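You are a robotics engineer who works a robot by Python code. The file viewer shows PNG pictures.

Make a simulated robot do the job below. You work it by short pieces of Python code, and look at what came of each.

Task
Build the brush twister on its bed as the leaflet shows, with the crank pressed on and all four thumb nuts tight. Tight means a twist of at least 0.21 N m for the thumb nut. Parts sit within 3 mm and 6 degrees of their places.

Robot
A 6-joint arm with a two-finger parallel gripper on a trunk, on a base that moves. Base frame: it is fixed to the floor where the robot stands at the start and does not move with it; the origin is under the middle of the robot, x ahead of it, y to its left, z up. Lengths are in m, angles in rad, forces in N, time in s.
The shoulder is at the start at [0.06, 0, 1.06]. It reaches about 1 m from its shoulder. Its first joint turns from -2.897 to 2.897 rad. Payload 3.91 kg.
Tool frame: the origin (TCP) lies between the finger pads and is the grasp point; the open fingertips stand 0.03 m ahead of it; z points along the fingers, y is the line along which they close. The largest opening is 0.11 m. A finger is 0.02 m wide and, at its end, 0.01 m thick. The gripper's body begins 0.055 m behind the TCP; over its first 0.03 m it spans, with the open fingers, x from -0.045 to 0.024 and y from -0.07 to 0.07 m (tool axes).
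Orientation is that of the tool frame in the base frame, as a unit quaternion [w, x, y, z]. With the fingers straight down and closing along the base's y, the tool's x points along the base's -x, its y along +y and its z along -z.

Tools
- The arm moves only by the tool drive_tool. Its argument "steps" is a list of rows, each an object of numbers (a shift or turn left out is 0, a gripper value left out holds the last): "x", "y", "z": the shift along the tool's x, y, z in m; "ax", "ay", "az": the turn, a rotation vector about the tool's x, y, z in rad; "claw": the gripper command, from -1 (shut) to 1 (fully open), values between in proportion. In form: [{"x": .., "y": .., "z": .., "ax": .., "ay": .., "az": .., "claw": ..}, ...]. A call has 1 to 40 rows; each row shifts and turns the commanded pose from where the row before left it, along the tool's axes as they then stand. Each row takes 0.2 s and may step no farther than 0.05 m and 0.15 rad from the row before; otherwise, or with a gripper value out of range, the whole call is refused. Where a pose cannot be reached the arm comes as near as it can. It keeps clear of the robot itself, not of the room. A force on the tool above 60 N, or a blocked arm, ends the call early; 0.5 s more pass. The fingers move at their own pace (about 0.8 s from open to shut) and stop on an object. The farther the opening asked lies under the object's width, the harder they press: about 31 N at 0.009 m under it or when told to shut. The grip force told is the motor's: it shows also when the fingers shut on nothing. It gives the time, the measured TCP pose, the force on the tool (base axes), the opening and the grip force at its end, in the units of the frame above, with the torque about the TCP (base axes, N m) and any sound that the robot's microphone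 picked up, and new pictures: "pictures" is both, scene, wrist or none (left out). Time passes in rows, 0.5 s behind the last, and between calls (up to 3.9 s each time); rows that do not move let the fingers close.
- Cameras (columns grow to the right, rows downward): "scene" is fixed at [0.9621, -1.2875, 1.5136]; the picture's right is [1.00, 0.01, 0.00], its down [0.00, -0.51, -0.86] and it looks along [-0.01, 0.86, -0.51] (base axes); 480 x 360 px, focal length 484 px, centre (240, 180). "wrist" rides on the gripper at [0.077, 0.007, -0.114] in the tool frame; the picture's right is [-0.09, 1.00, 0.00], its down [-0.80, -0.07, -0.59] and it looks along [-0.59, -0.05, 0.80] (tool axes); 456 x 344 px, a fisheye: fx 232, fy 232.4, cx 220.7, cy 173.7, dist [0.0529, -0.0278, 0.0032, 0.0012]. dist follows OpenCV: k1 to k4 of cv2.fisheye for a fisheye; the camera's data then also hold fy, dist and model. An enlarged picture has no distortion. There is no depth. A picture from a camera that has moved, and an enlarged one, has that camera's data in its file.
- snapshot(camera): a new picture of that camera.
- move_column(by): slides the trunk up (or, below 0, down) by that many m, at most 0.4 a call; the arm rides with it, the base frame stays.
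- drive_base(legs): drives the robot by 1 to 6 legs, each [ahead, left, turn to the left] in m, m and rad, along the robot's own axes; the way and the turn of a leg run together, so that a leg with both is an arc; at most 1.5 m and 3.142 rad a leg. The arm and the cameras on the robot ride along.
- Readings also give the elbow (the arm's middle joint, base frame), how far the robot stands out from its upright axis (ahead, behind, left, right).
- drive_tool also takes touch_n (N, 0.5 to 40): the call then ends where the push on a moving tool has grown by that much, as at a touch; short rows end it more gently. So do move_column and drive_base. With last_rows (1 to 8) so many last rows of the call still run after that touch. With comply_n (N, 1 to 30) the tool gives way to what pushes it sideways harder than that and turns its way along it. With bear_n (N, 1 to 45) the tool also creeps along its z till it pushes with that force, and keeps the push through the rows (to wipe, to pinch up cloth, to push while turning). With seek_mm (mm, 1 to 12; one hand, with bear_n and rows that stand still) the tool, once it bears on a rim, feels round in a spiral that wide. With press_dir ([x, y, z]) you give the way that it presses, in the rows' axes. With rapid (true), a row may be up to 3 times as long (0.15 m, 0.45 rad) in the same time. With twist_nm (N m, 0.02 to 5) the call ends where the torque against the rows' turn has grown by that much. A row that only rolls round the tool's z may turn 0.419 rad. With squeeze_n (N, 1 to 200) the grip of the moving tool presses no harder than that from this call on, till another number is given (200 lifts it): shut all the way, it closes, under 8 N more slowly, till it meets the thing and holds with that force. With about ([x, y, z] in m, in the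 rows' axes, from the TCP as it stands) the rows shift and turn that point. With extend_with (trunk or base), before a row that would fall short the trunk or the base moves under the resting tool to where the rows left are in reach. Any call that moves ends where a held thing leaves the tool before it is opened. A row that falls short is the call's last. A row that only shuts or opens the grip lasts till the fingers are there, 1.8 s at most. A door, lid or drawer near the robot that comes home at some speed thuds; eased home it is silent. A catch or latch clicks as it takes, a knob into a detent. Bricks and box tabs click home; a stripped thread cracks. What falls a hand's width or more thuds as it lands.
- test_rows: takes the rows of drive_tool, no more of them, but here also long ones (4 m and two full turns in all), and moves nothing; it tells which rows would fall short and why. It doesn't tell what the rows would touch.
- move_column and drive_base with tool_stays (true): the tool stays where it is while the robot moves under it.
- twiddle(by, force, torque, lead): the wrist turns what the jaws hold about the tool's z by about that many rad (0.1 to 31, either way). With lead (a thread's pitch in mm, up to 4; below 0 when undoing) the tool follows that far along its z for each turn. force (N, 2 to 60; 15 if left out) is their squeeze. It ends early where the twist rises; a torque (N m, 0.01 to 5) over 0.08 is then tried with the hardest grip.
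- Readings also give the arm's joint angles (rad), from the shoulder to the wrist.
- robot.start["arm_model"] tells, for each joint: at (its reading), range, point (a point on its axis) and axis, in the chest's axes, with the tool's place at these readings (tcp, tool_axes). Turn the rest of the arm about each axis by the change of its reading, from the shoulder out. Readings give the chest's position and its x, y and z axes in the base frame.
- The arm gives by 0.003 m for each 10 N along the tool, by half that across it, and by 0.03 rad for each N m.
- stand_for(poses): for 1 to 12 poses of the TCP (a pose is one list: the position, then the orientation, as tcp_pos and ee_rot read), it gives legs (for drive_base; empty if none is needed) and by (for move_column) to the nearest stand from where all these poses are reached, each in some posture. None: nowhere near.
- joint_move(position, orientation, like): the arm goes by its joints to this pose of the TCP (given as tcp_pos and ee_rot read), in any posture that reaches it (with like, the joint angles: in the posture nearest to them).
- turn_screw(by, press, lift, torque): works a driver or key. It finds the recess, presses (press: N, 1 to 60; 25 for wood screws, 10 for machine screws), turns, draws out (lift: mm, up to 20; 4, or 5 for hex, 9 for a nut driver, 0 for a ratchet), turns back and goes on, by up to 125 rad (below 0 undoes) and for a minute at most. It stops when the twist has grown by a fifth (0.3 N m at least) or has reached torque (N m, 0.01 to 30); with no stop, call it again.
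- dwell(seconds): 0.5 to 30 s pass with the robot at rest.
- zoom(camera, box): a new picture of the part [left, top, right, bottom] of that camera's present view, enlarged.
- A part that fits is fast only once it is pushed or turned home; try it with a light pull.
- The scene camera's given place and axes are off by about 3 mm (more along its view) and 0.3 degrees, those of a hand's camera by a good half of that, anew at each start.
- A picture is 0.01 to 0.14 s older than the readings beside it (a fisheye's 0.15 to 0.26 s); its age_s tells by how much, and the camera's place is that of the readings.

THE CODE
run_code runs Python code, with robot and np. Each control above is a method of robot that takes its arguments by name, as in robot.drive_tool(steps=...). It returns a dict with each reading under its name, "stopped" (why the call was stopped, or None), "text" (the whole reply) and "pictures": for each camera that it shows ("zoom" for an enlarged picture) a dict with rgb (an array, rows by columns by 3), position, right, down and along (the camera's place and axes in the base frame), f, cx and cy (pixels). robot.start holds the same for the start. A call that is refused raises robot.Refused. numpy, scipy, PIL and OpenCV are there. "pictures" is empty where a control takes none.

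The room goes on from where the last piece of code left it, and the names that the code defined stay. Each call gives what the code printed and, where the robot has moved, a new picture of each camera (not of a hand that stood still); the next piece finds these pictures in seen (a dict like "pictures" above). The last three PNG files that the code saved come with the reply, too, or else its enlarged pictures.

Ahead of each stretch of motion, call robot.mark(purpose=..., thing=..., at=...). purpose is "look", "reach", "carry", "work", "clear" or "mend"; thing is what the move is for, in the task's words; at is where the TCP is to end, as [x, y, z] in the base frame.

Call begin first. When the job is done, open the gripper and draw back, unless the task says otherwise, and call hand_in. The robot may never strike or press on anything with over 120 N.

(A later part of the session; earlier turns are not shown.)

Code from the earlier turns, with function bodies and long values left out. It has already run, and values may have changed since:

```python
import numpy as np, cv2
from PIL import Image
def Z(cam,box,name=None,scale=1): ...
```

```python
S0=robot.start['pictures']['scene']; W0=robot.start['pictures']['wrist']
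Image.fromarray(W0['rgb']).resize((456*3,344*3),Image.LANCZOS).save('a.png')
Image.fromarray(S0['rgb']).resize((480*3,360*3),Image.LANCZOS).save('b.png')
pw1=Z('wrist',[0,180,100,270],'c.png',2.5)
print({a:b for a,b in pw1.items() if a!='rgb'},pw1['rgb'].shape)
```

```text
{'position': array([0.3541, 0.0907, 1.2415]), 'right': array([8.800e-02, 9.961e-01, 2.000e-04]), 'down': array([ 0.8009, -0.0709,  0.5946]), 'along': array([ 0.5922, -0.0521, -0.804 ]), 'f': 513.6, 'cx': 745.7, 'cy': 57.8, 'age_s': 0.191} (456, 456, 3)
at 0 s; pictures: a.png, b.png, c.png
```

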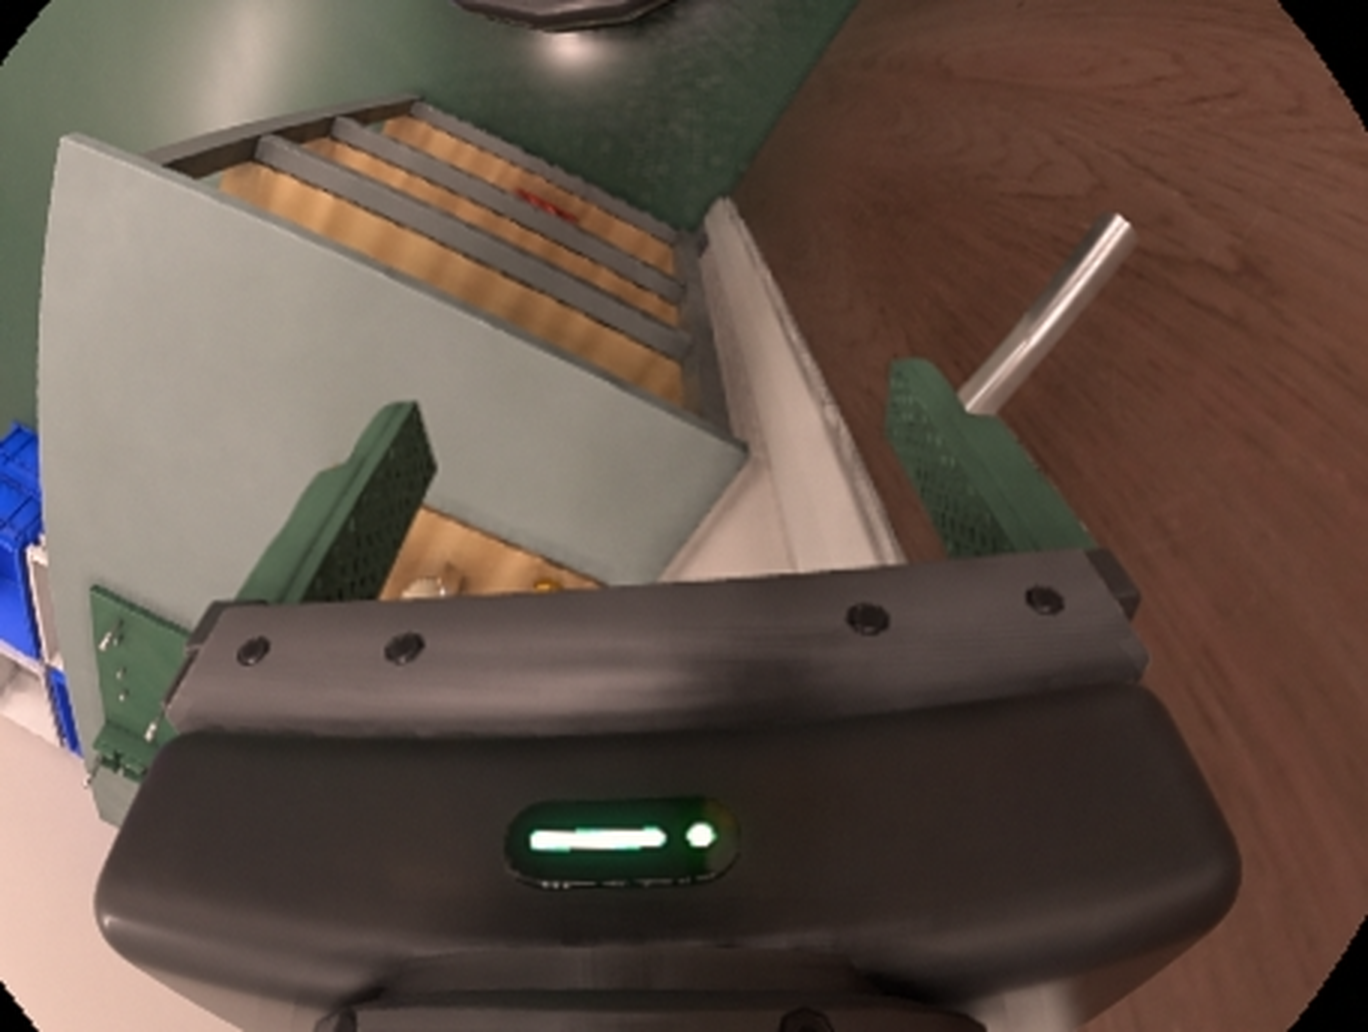

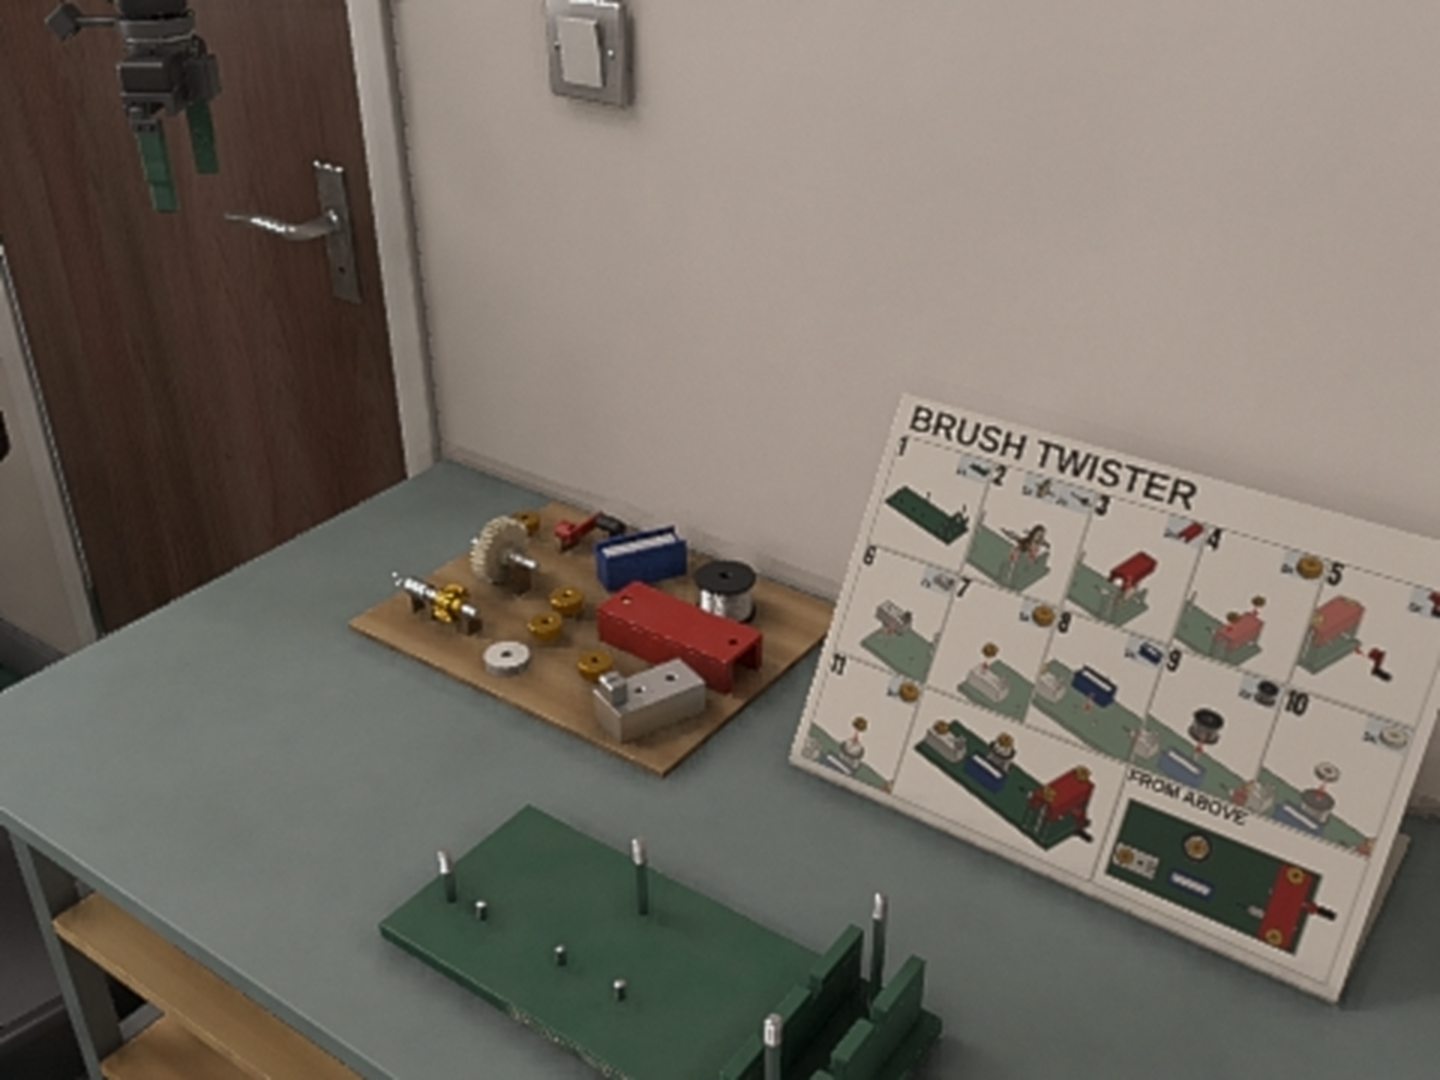

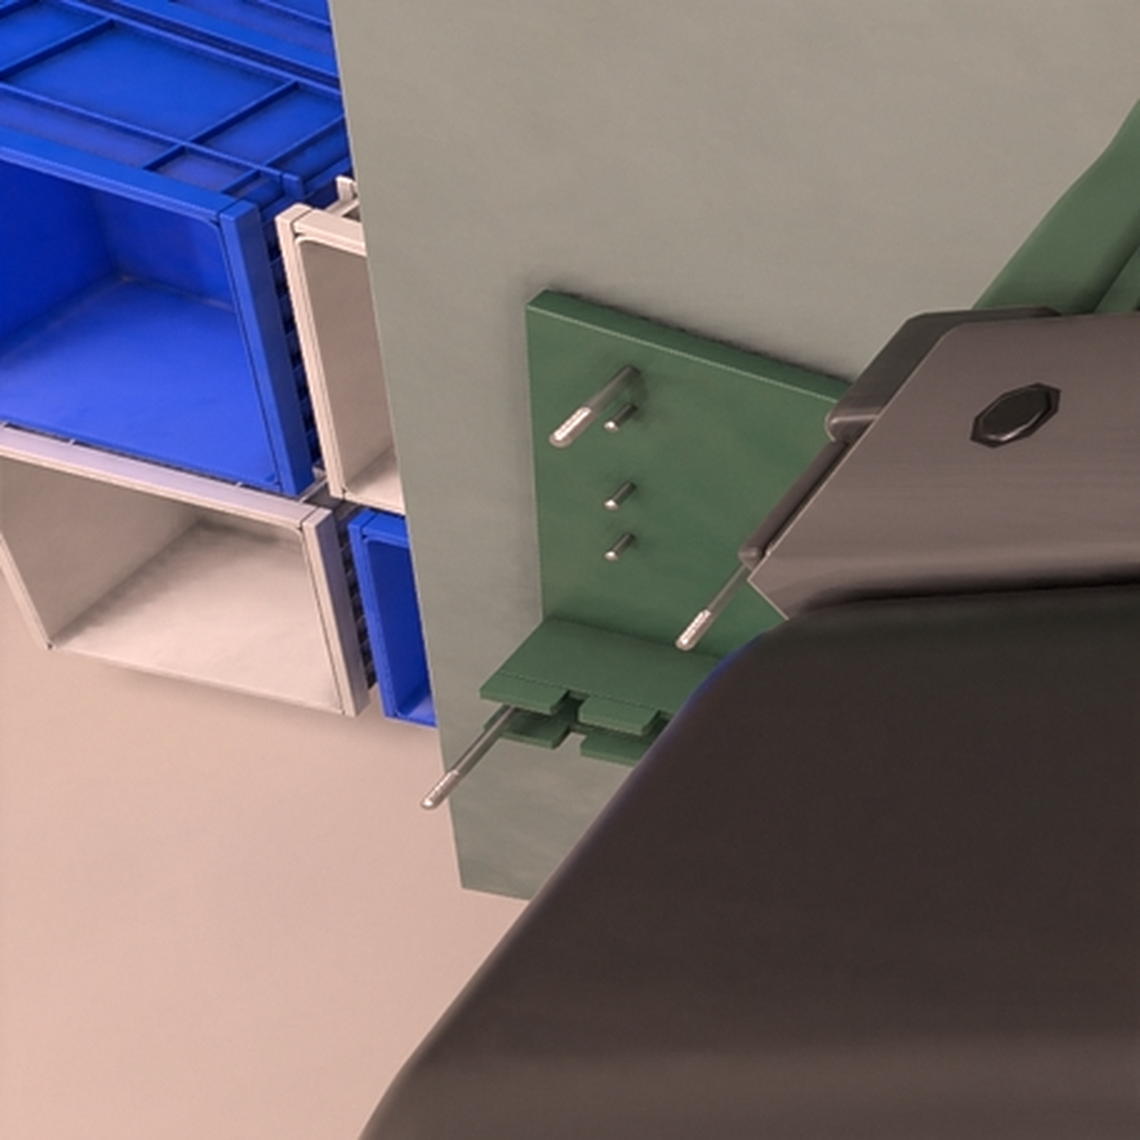

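```python
from scipy.spatial.transform import Rotation as Rot
np.set_printoptions(precision=4,suppress=True,linewidth=150)
def ray(p,u,v,s=1):
    u=u/s; v=v/s
    x=(u-p['cx'])/p['f']; y=(v-p['cy'])/p.get('fy',p['f'])
    if p.get('model')=='fisheye':
        td=np.hypot(x,y); th=td; k=p['dist']
        for i in range(20):
            th=td/(1+k[0]*th**2+k[1]*th**4+k[2]*th**6+k[3]*th**8)
        d=np.sin(th)*(x*p['right']+y*p['down'])/max(td,1e-9)+np.cos(th)*p['along']
    else:
        d=x*p['right']+y*p['down']+p['along']
    return np.array(p['position'],float),d/np.linalg.norm(d)
def proj(p,X,s=1):
    d=np.asarray(X,float)-p['position']
    x,y,z=d@p['right'],d@p['down'],d@p['along']
    if p.get('model')=='fisheye':
        r=np.hypot(x,y); th=np.arctan2(r,z);k=p['dist']
        td=th*(1+k[0]*th**2+k[1]*th**4+k[2]*th**6+k[3]*th**8)
        return np.stack([p['cx']+p['f']*td*x/r,p['cy']+p['fy']*td*y/r],-1)*s
    return np.stack([p['cx']+p['f']*x/z,p['cy']+p['f']*y/z],-1)*s
def tri(*rays):
    A=np.zeros((3,3));b=np.zeros(3)
    for o,d in rays:
        M=np.eye(3)-np.outer(d,d);A+=M;b+=M@o
    X=np.linalg.solve(A,b)
    return X,[round(float(np.linalg.norm(np.cross(X-o,d)))*1000,2) for o,d in rays]
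def onz(r,z):
    o,d=r; return o+d*(z-o[2])/d[2]
pb=Z('scene',[110,240,330,360])
pt=Z('scene',[110,150,280,270])
for n,a,b in [('corner',(73,493),(527,306)),('studA',(168,386),(557,441)),('pin1',(220,463),(611,426)),('pin2',(335,528),(612,503)),('pin3',(422,578),(612,554)),('studS',(451,372),(683,644)),('studN',(645,630),(428,802))]:
    print(n,tri(ray(pb,*a,2),ray(pw1,*b,2.5)))
print('table corner',tri(ray(S0,440,462,3),ray(W0,745,452,3)))
Z('scene',[115,260,195,320],'a.png',2.5)
Z('scene',[170,270,250,330],'b.png',2.5)
Z('scene',[230,292,320,360],'c.png',2.5)
```

```text
corner (array([ 0.725 , -0.5808,  0.7951]), [2.87, 2.87])
studA (array([ 0.7699, -0.5592,  0.841 ]), [2.65, 2.65])
pin1 (array([ 0.7939, -0.5758,  0.8095]), [2.41, 2.41])
pin2 (array([ 0.851 , -0.6154,  0.8096]), [2.46, 2.46])
pin3 (array([ 0.8918, -0.6441,  0.81  ]), [2.26, 2.26])
studS (array([ 0.9023, -0.5707,  0.8614]), [1.58, 1.58])
studN (array([ 0.9847, -0.7456,  0.8944]), [1.78, 1.78])
table corner (array([0.6396, 0.1319, 0.7733]), [1.81, 1.81])
at 0 s; pictures: a.png, b.png, c.png
```

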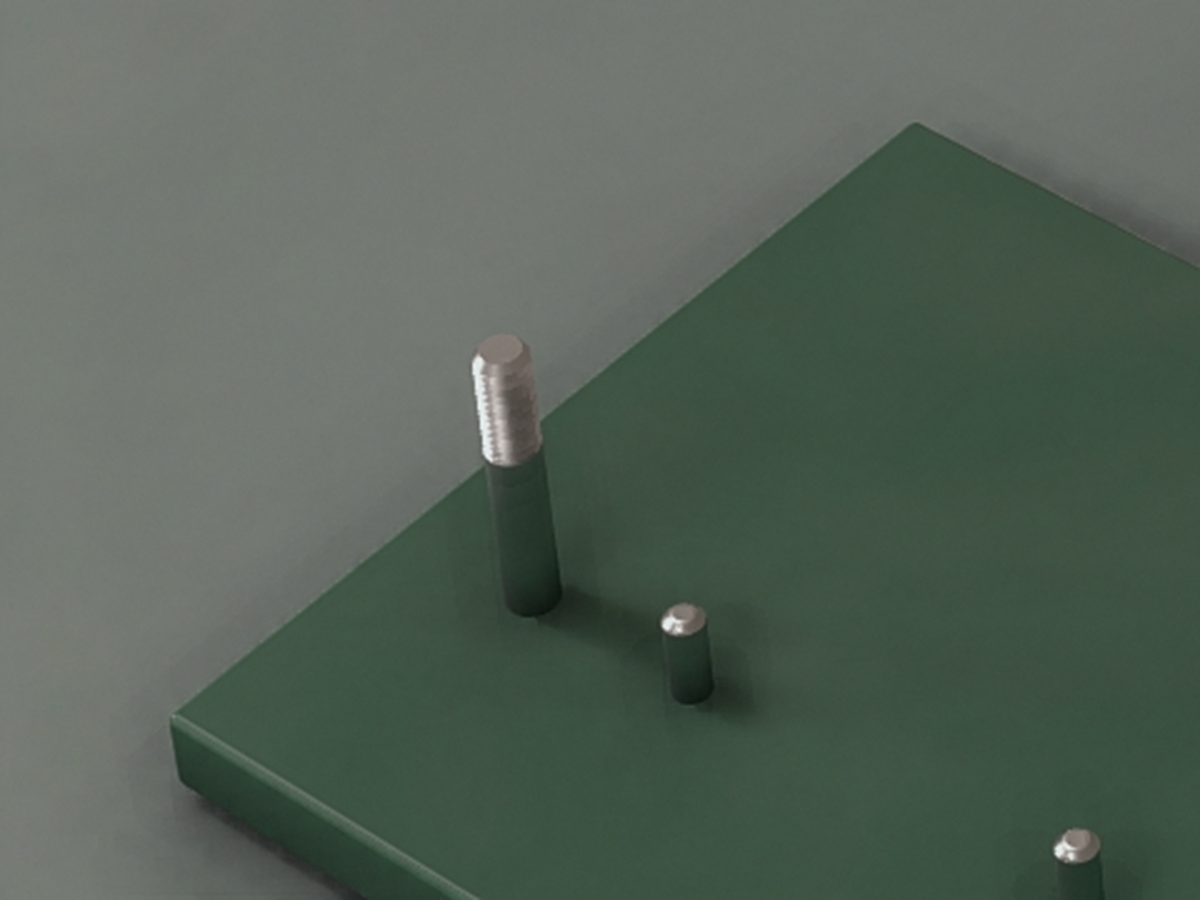

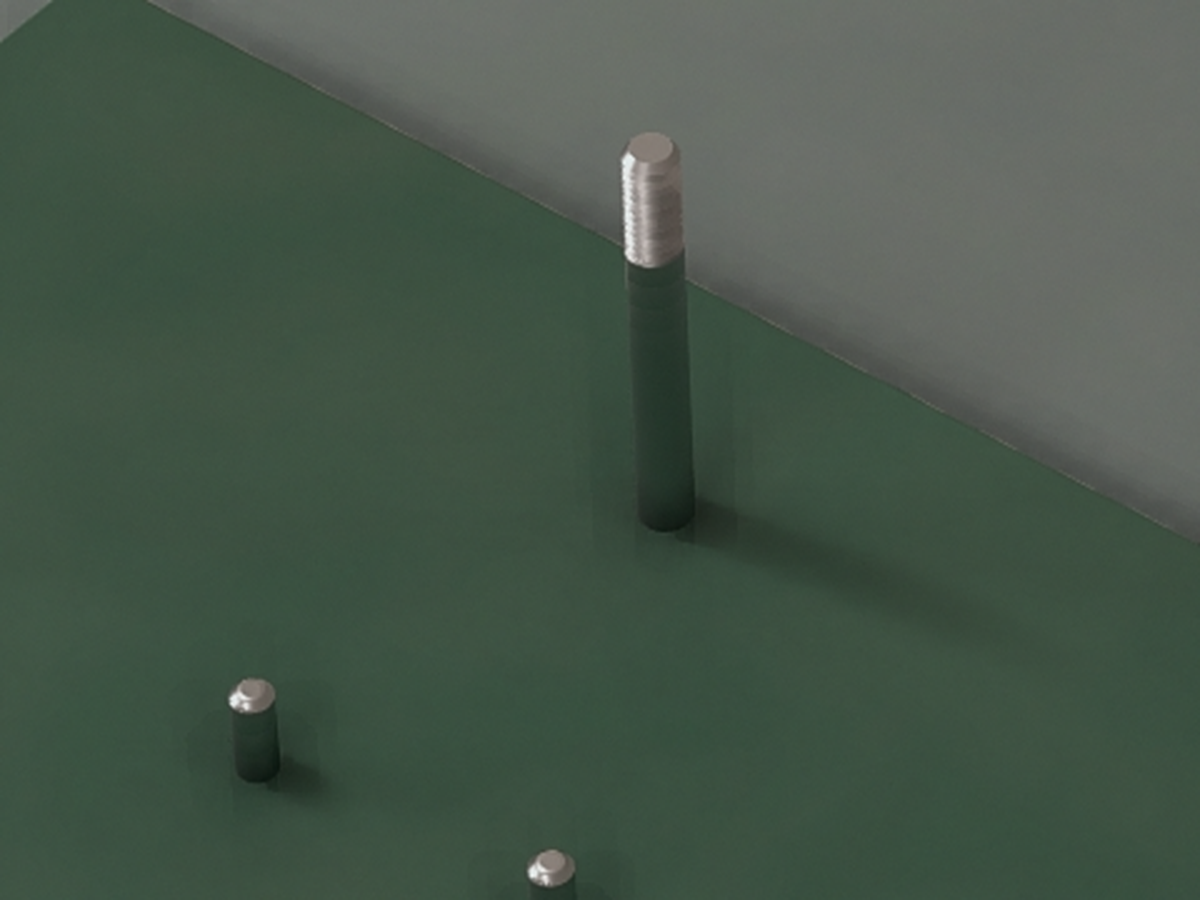

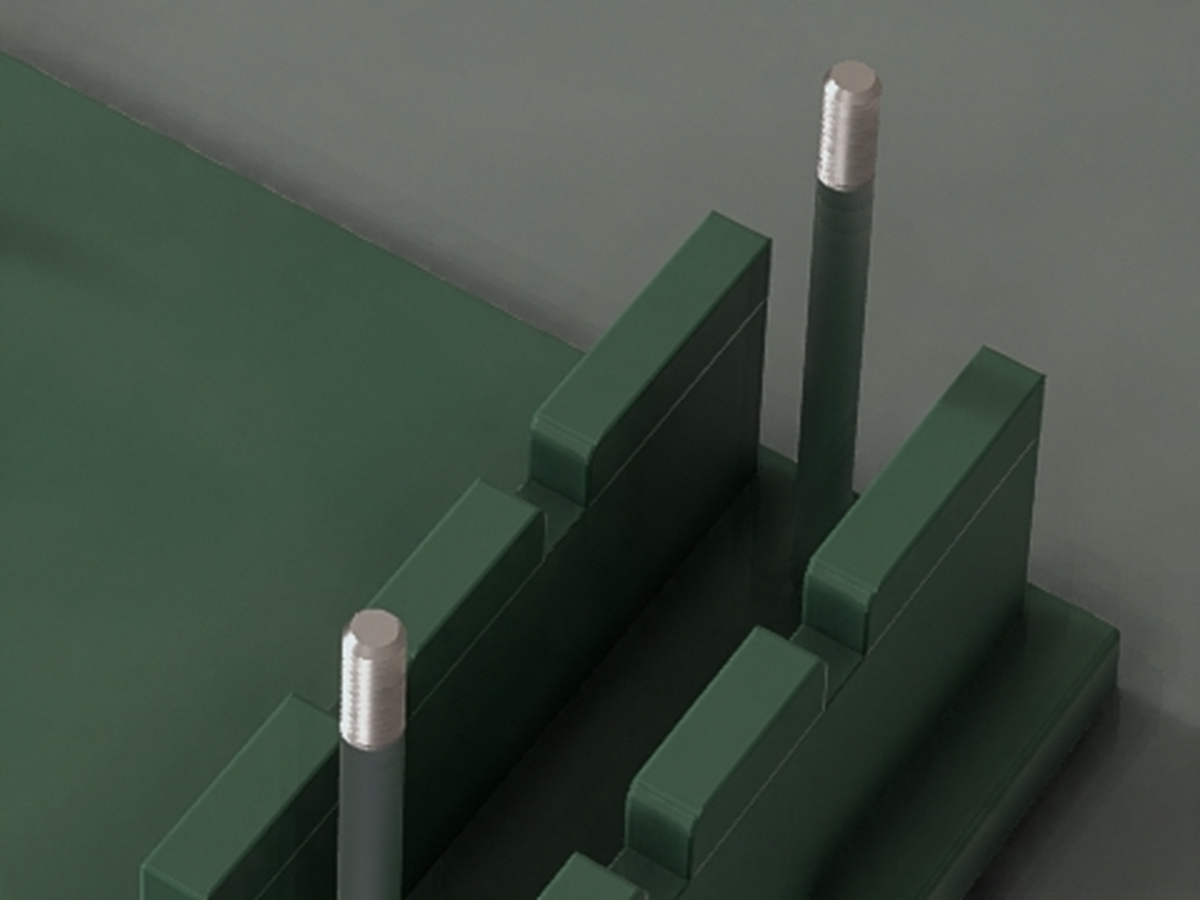

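```python
zt=0.78
for n,p,u,v,s,z in [('tab FL',W0,63,137,3,zt),('tab BL',W0,745,452,3,zt),('tab BL s',S0,440,462,3,zt),('tab front s1',S0,0,808,3,zt),('tab front s2',S0,390,1078,3,zt),('tab left s',S0,0,692,3,zt),('tab FR',pw1,462,888,2.5,zt),
  ('tray L',pt,36,351,2,zt+.006),('tray F',pt,627,628,2,zt+.006),('tray B',pt,422,118,2,zt+.006),('leaf L',S0,790,765,3,zt),('leaf R',S0,1338,1000,3,zt),
  ('bed FL',pb,73,493,2,0.795),('bed BL',pb,288,320,2,0.795),('bed BR',pb,890,632,2,0.795),
  ('gear',pt,325,215,2,0.825),('pinion',pt,228,308,2,0.805),('crank',pt,445,172,2,0.805),('spool',pt,742,257,2,0.83),('block',pt,610,460,2,0.815),('cover',pt,660,340,2,.82)]:
    X=onz(ray(p,u,v,s),z)
    a=np.radians(-35); U=np.array([np.cos(a),np.sin(a),0]);V=np.array([-np.sin(a),np.cos(a),0])
    print(n,X,'uv',round(X@U,3),round(X@V,3))
pa=Z('wrist',[0,100,120,260],'a.png',2)
pc=Z('wrist',[0,0,200,150],'b.png',2)
pd=Z('wrist',[130,0,330,120],'c.png',2)
```

```text
tab FL [ 0.2888 -0.3651  0.78  ] uv 0.446 -0.133
tab BL [0.6336 0.1305 0.78  ] uv 0.444 0.47
tab BL s [0.6435 0.1215 0.78  ] uv 0.457 0.469
tab front s1 [ 0.4095 -0.4479  0.78  ] uv 0.592 -0.132
tab front s2 [ 0.7553 -0.6921  0.78  ] uv 1.016 -0.134
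tab left s [ 0.3455 -0.3016  0.78  ] uv 0.456 -0.049
tab FR [ 1.3173 -1.0944  0.78  ] uv 1.707 -0.141
tray L [ 0.62   -0.2072  0.786 ] uv 0.627 0.186
tray F [ 0.9102 -0.409   0.786 ] uv 0.98 0.187
tray B [0.7793 0.023  0.786 ] uv 0.625 0.466
leaf L [ 1.0093 -0.3919  0.78  ] uv 1.052 0.258
leaf R [ 1.356  -0.6258  0.78  ] uv 1.47 0.265
bed FL [ 0.7274 -0.5792  0.795 ] uv 0.928 -0.057
bed BL [ 0.812  -0.4582  0.795 ] uv 0.928 0.09
bed BR [ 1.0951 -0.6571  0.795 ] uv 1.274 0.09
gear [ 0.7522 -0.1452  0.825 ] uv 0.699 0.313
pinion [ 0.7118 -0.1981  0.805 ] uv 0.697 0.246
crank [ 0.8021 -0.0685  0.805 ] uv 0.696 0.404
spool [ 0.9561 -0.1902  0.83  ] uv 0.892 0.393
block [ 0.9002 -0.332   0.815 ] uv 0.928 0.244
cover [ 0.919  -0.2462  0.82  ] uv 0.894 0.325
at 0 s; pictures: a.png, b.png, c.png
```

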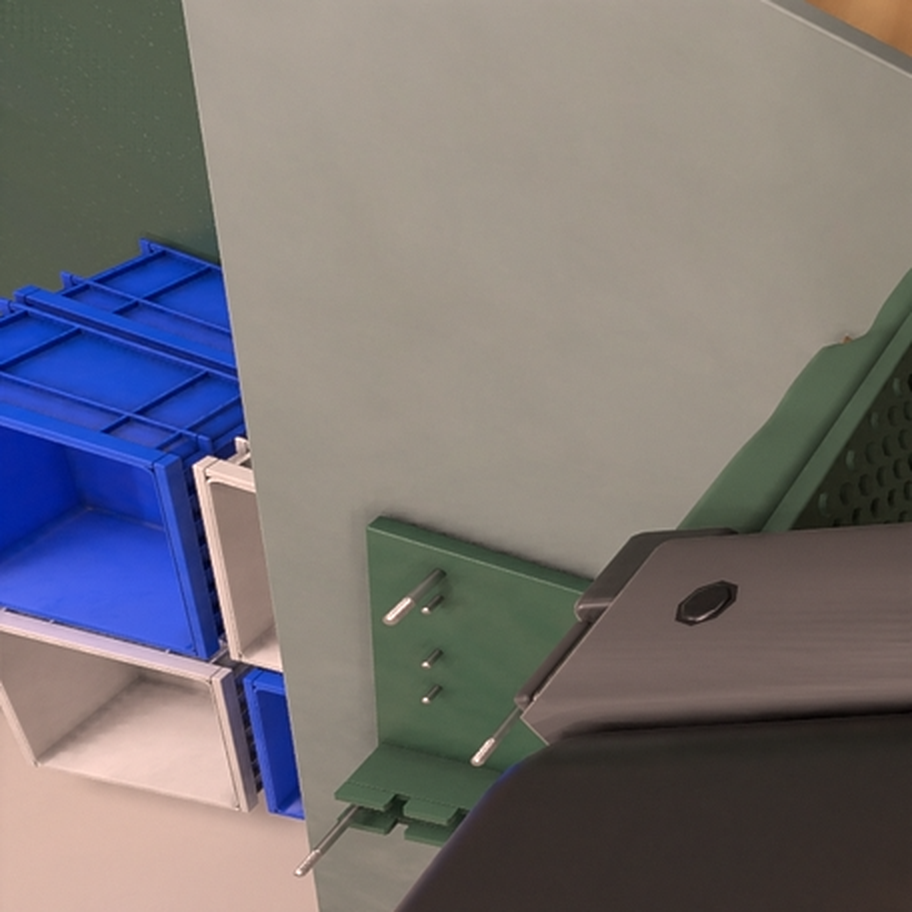

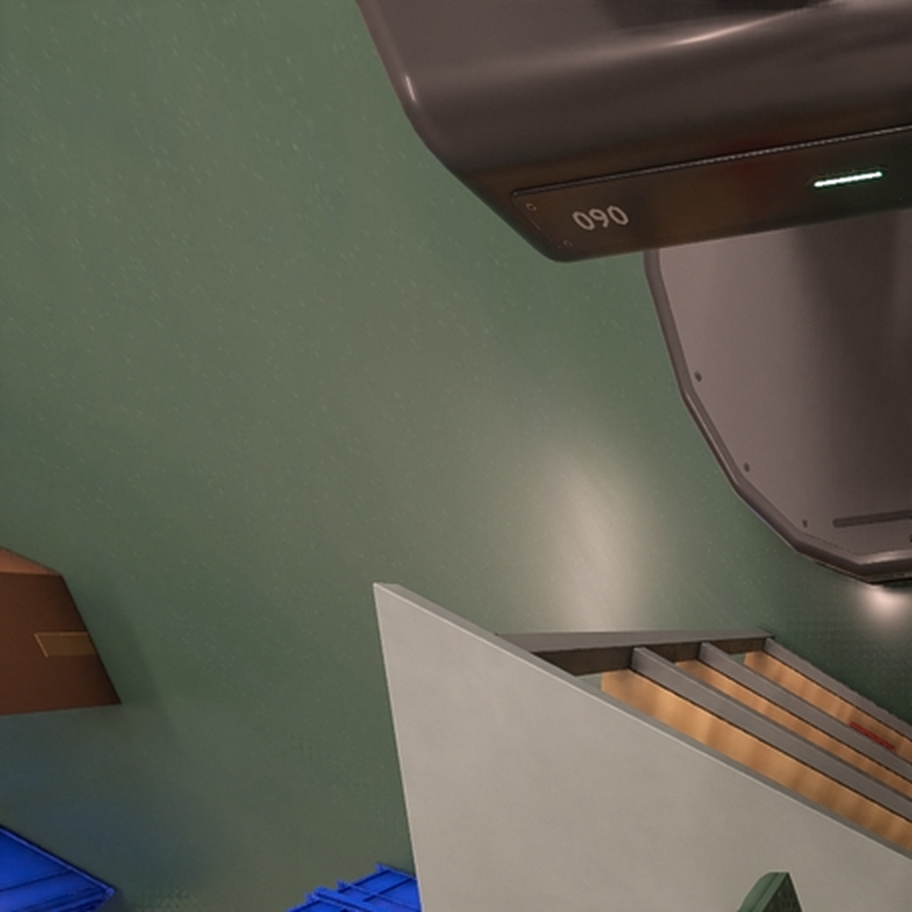

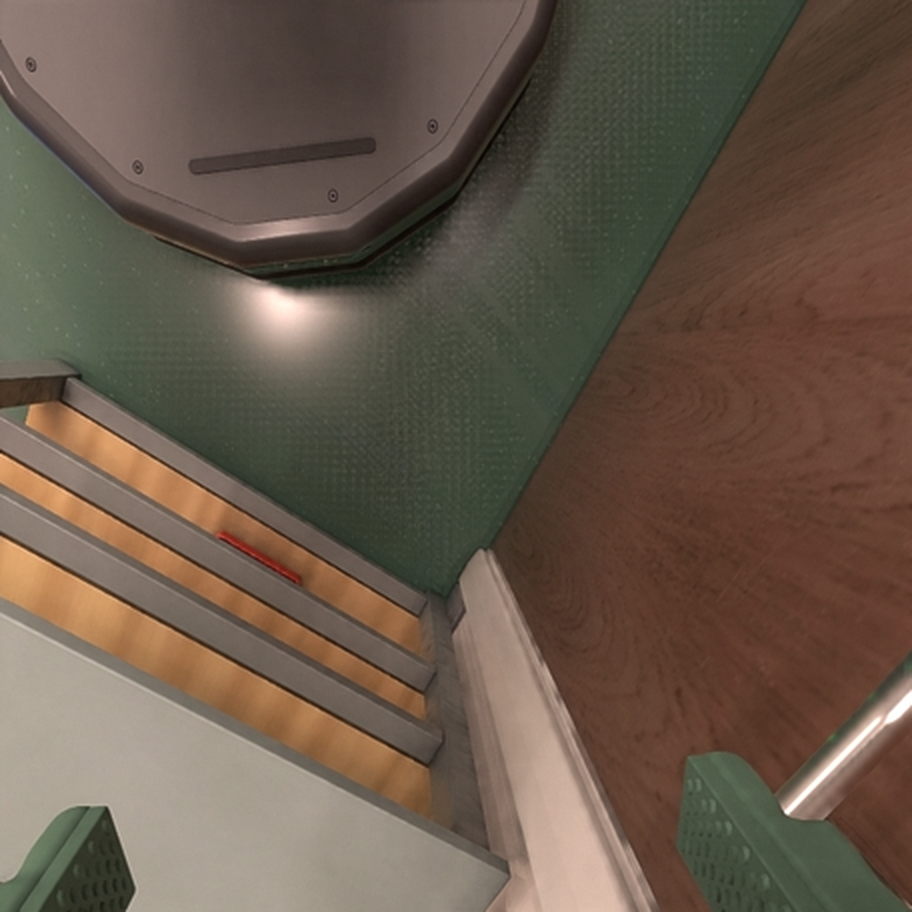

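```python
a=np.radians(-35); U=np.array([np.cos(a),np.sin(a),0]);V=np.array([-np.sin(a),np.cos(a),0]);K=np.array([0,0,1.])
def uv(X): return np.array([X@U,X@V,X[2]])
for n,p,u,v,s,z in [('crate floor',pa,148,238,2,0),('carton floor',pc,120,704,2,0),('carton fl2',pc,0,714,2,0),('crate2',pc,116,893,2,0),('crate1',pc,380,866,2,0),('leg',pc,772,636,2,0)]:
    X=onz(ray(p,u,v,s),z);print(n,X,uv(X))
pe=Z('wrist',[0,60,70,200],'a.png',2)
pf=Z('wrist',[0,0,90,110],'b.png',2)
pg=Z('scene',[0,230,160,360],'c.png',2)
for p in (pe,pf): print(p['f'],p['cx'],p['cy'])
```

```text
crate floor [ 0.7847 -1.6869  0.    ] [ 1.6104 -0.9318  0.    ]
carton floor [ 0.3332 -1.9627  0.    ] [ 1.3987 -1.4166  0.    ]
carton fl2 [ 0.3266 -2.2868  0.    ] [ 1.5792 -1.6859  0.    ]
crate2 [ 0.8058 -2.6069  0.    ] [ 2.1554 -1.6732  0.    ]
crate1 [ 0.793  -1.6944  0.    ] [ 1.6215 -0.9331  0.    ]
leg [ 0.3414 -0.3186  0.    ] [ 0.4624 -0.0651  0.    ]
487.8 777.5 378.1
248.6 532.9 532.9
at 0 s; pictures: a.png, b.png, c.png
```

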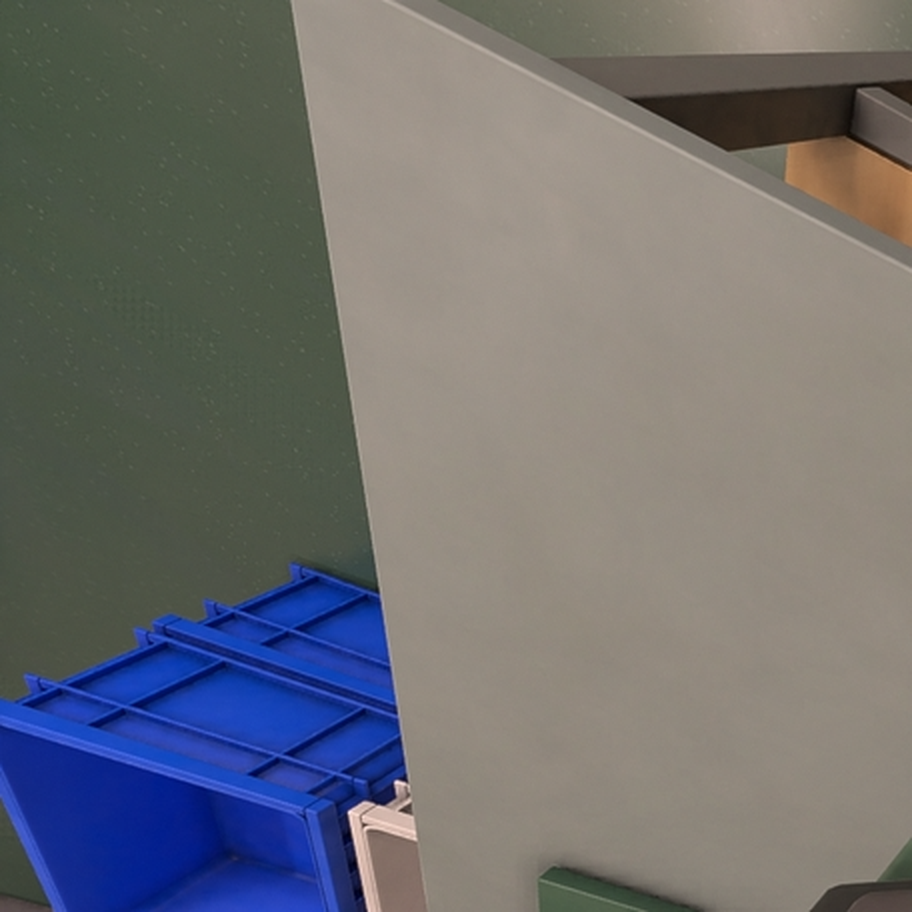

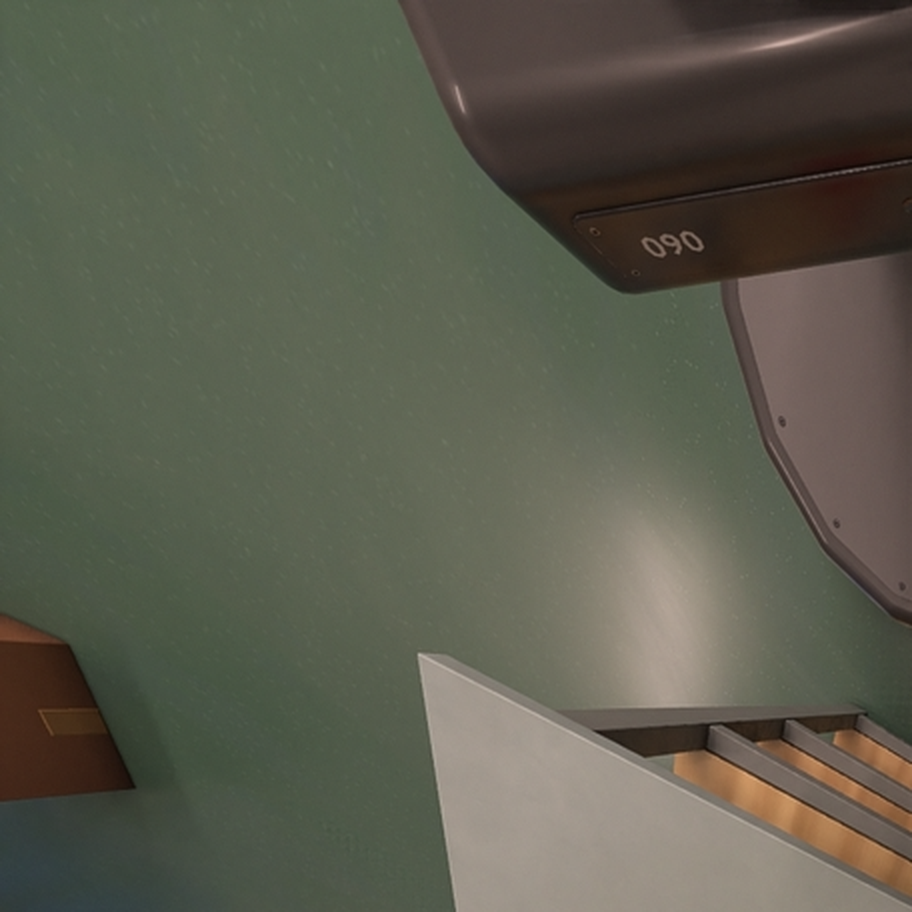

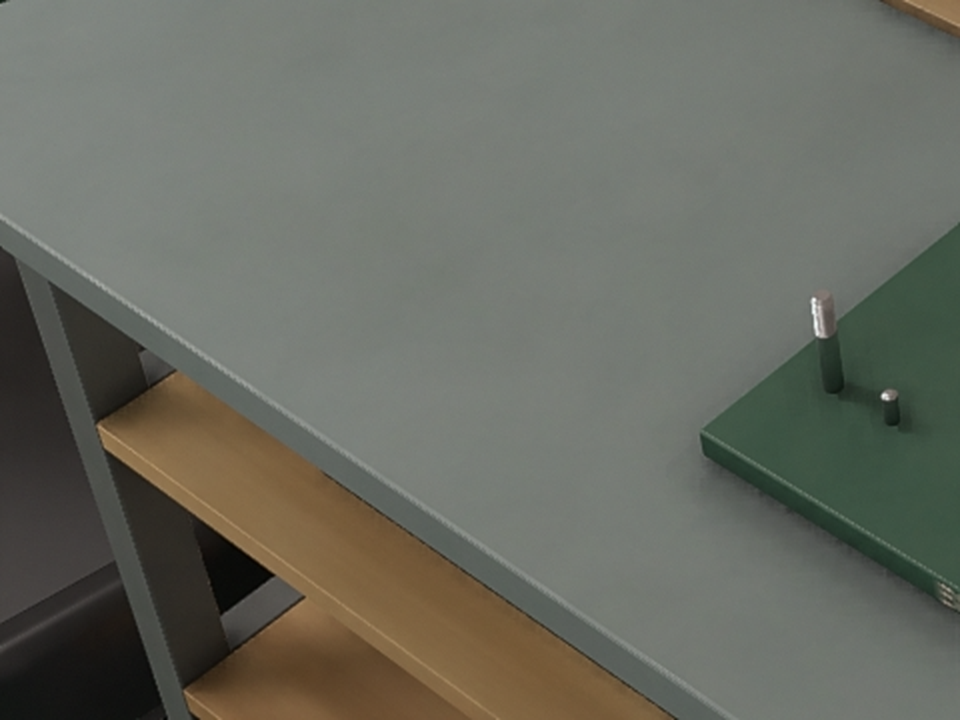

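```python
sA=Z('scene',[120,165,200,225]);sB=Z('scene',[175,160,255,220]);sC=Z('scene',[180,195,260,255])
sD=Z('scene',[115,260,195,320]);sE=Z('scene',[170,270,250,330]);sF=Z('scene',[230,292,320,360])
def vert(p,top,bot,zb,s=2.5):
    B=onz(ray(p,*bot,s),zb); o,d=ray(p,*top,s)
    X,_=tri((o,d),(B,K)); return uv(B),X[2]-zb
print('shelf',uv(tri(ray(pg,97,425,2),ray(pc,602,675,2))[0]),tri(ray(pg,97,425,2),ray(pc,602,675,2))[1])
print('shelf2',uv(tri(ray(pg,183,692,2),ray(pc,677,663,2))[0]),tri(ray(pg,183,692,2),ray(pc,677,663,2))[1])
ztr=0.786
print('block h',vert(sC,(398,653),(404,798),ztr),vert(sC,(822,488),(822,632),ztr))
print('cover h',vert(sC,(285,117),(294,277),ztr),vert(sC,(930,388),(930,552),ztr))
print('blue h',vert(sB,(406,392),(415,561),ztr),vert(sB,(806,300),(809,472),ztr))
print('bed h',vert(sD,(172,716),(182,782),0.78))
print('studA',vert(sD,(501,350),(532,596),0.792),'pin1',vert(sD,(683,611),(691,689),0.792),'studS',vert(sE,(651,147),(666,511),0.792))
for n,p,q,z in [('nut1',sA,(823,111),.803),('nut2',sA,(1035,501),.803),('nut3',sA,(927,630),.803),('nut4',sC,(275,374),.803),('washer',sA,(731,796),.795),
 ('spool',sB,(999,477),.826),('covh1',sC,(433,66),.821),('covh2',sC,(967,287),.821),('cov1',sC,(285,117),.821),('cov2',sC,(930,388),.821),('cov3',sC,(1117,240),.821),
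 ('blk1',sC,(693,369),.815),('blk2',sC,(822,488),.815),('blk3',sC,(398,653),.815),('blk4',sC,(274,530),.815),
 ('bl1',sB,(349,313),.825),('bl2',sB,(741,228),.825),('bl3',sB,(806,300),.825),('bl4',sB,(406,392),.825),('gearend',sA,(884,355),.823),('pinend',sA,(588,594),.805),('handle',sB,(488,244),.805)]:
    print(n,uv(onz(ray(p,*q,2.5),z)))
w0a=Z('wrist',[20,195,60,245],'a.png',2.5)
w0b=Z('wrist',[20,225,60,270],'b.png',2.5)
```

```text
shelf [ 0.5068 -0.0844  0.5744] [1.11, 1.11]
shelf2 [ 0.5047 -0.0833  0.3839] [1.04, 1.04]
block h (array([0.932 , 0.1947, 0.786 ]), np.float64(0.028846667667471904)) (array([0.9606, 0.2684, 0.786 ]), np.float64(0.029154480420134687))
cover h (array([0.8243, 0.2974, 0.786 ]), np.float64(0.033729400231088946)) (array([0.9624, 0.2966, 0.786 ]), np.float64(0.03344187723311265))
blue h (array([0.7808, 0.3633, 0.786 ]), np.float64(0.03675027511283979)) (array([0.8217, 0.4309, 0.786 ]), np.float64(0.03785464137474226))
bed h (array([ 0.9248, -0.0556,  0.78  ]), np.float64(0.01230071199312166))
studA (array([ 0.9483, -0.0108,  0.792 ]), np.float64(0.045004111733985)) pin1 (array([ 0.9783, -0.0109,  0.792 ]), np.float64(0.014383409458717411)) studS (array([1.0634, 0.0562, 0.792 ]), np.float64(0.06559539592216557))
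nut1 [0.6437 0.4019 0.803 ]
nut2 [0.7713 0.3176 0.803 ]
nut3 [0.7833 0.2746 0.803 ]
nut4 [0.8566 0.2545 0.803 ]
washer [0.7816 0.2251 0.795 ]
spool [0.8892 0.398  0.826 ]
covh1 [0.8362 0.3235 0.821 ]
covh2 [0.9518 0.3221 0.821 ]
cov1 [0.8255 0.2958 0.821 ]
cov2 [0.9636 0.2947 0.821 ]
cov3 [0.9645 0.3483 0.821 ]
blk1 [0.9235 0.2832 0.815 ]
blk2 [0.9606 0.2686 0.815 ]
blk3 [0.9321 0.1946 0.815 ]
blk4 [0.8956 0.2082 0.815 ]
bl1 [0.7565 0.3761 0.825 ]
bl2 [0.7967 0.4437 0.825 ]
bl3 [0.8228 0.4293 0.825 ]
bl4 [0.7831 0.3603 0.825 ]
gearend [0.7381 0.3159 0.823 ]
pinend [0.7289 0.2463 0.805 ]
handle [0.7392 0.4377 0.805 ]
at 0 s; pictures: a.png, b.png
```

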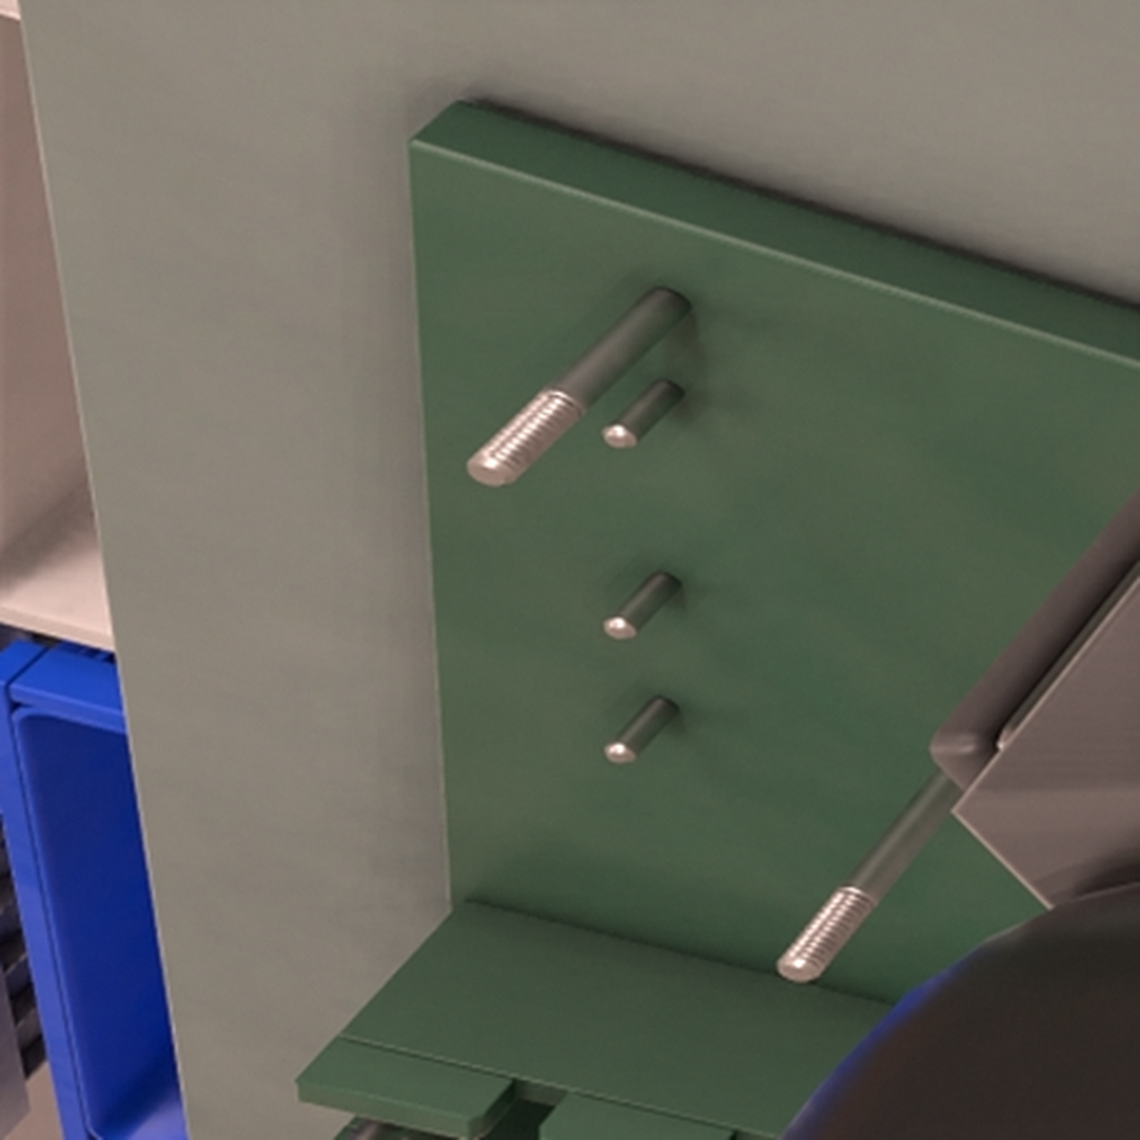

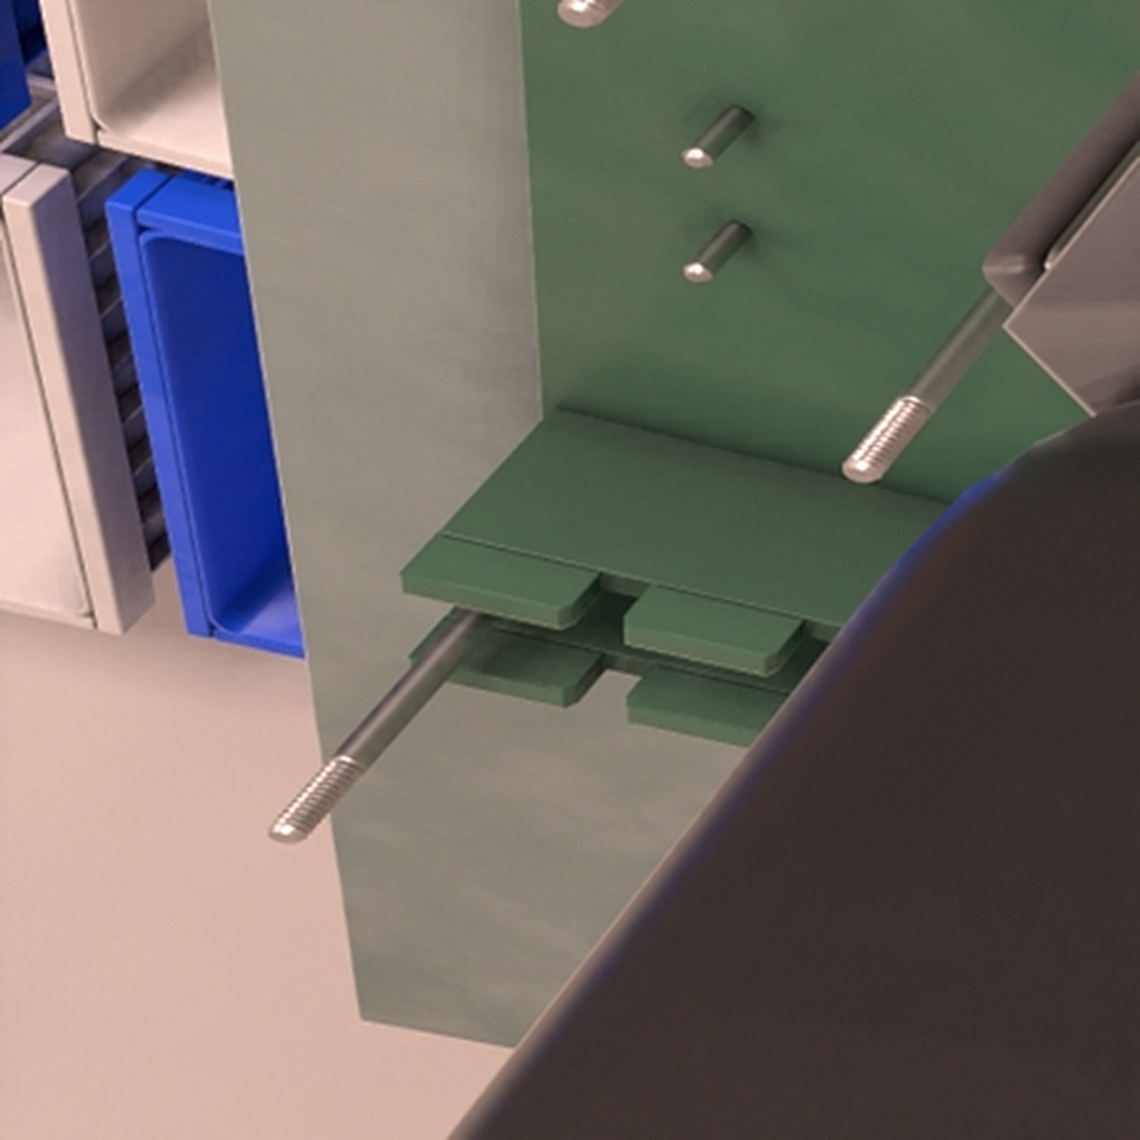

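```python
def W(u,v,z): return u*U+v*V+z*K
def toolR(psi=0,tilt=0):
    # psi: turn of the tool's forward (-x) from V, to the left; tilt: fingers lean toward +V
    f=np.cos(psi)*V-np.sin(psi)*U
    z=-K; x=-f; y=np.cross(z,x)
    R=np.stack([x,y,z],1)
    return Rot.from_rotvec(U*tilt).as_matrix()@R
def quat(R):
    q=Rot.from_matrix(R).as_quat(); return [q[3],q[0],q[1],q[2]]
def Rq(q): return Rot.from_quat([q[1],q[2],q[3],q[0]]).as_matrix()
def leg(pose,target):
    dth=target[2]-pose[2]; d=np.array(target[:2])-np.array(pose[:2])
    a=-(pose[2]+dth/2); d=np.array([[np.cos(a),-np.sin(a)],[np.sin(a),np.cos(a)]])@d/np.sinc(dth/2/np.pi)
    return [float(d[0]),float(d[1]),float(dth)]
poses=[list(W(*p))+quat(toolR(ps)) for p,ps in [((0.644,0.402,0.82),0),((0.889,0.398,0.83),0),((0.79,0.40,0.83),0),((0.948,-0.011,0.87),0),((1.3,0.03,0.87),0)]]
print(robot.stand_for(poses=poses)['text'])
H=np.radians(55)
P1=W(0.40,-0.53,0);P2=W(0.82,-0.40,0)
l1=leg([0,0,0],[P1[0],P1[1],H]); print(l1,leg([P1[0],P1[1],H],[P2[0],P2[1],H]))
robot.mark(purpose='reach',thing='big gear',at=list(W(0.82,0.03,1.128)))
r=robot.drive_base(legs=[l1]); print(r['text'])
```

```text
legs: None
by: None
[-0.29667655532504833, -0.6231838313418903, 0.9599310885968813] [0.13000000000000006, -0.41999999999999993, 0.0]
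t: 3.7
tcp_pos: [0.2041, -0.2799, 1.1275]
ee_rot: [0.0, -0.456, 0.89, 0.0]
force: [0.6, -0.1, -0.1]
wrist_torque: [0.07, 0.01, 0.01]
finger_gap: 0.1099
gripper_force: 0.0
joint angles: [-0.394, 0.223, 0.0, 1.66, 0.0, 1.258, 0.394]
elbow: [0.0673, -0.5796, 1.4913]
trunk travel left (down, up): [-0.475, 0.065]
robot x, y, heading: [0.0216, -0.6764, 0.951]
stands out: [0.477, 0.28, 0.28, 0.28]
chest position: [0.0204, -0.6775, 1.0605]
chest axes: [[0.5837, 0.812, 0.0], [-0.812, 0.5837, 0.0008], [0.0006, -0.0004, 1.0]]
cut short: leg 1
at 4 s; pictures: scene, wrist
```

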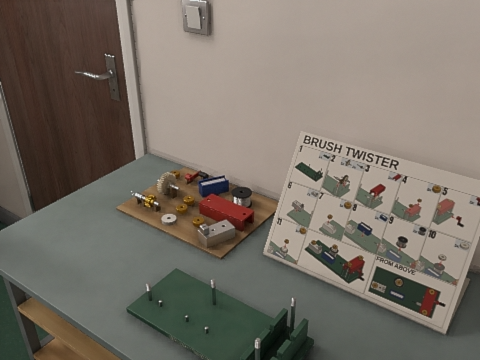

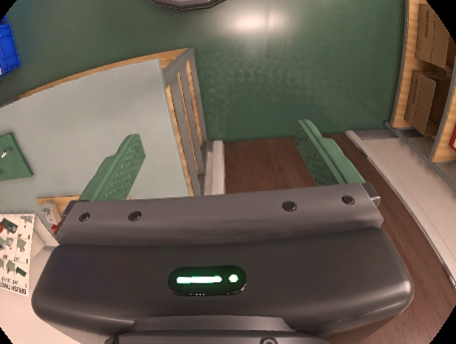

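```python
print(r['stopped'], uv(np.array(r['chest position'])))
for i in range(5): print(i,robot.stand_for(poses=[poses[i]])['text'].replace('\n',' '))
print(robot.stand_for(poses=poses[:3])['text'].replace('\n',' '))
print(robot.stand_for(poses=poses[1:])['text'].replace('\n',' '))
p1a=Z('wrist',[20,0,230,130],'a.png',2)
p1b=Z('wrist',[0,120,100,300],'b.png',2.5)
```

```text
None [ 0.4053 -0.5433  1.0605]
0 legs: [[0.525, 0.3, 0.0]] by: 0.0
1 legs: [[0.15, -0.375, 0.0]] by: 0.0
2 legs: [[0.15, -0.3, 0.0]] by: 0.0
3 legs: [[0.075, -0.075, 0.0]] by: 0.0
4 legs: [[0.15, -0.375, 0.0]] by: 0.0
legs: None by: None
legs: [[0.15, -0.375, 0.0]] by: 0.0
at 4 s; pictures: scene, wrist, a.png, b.png
```

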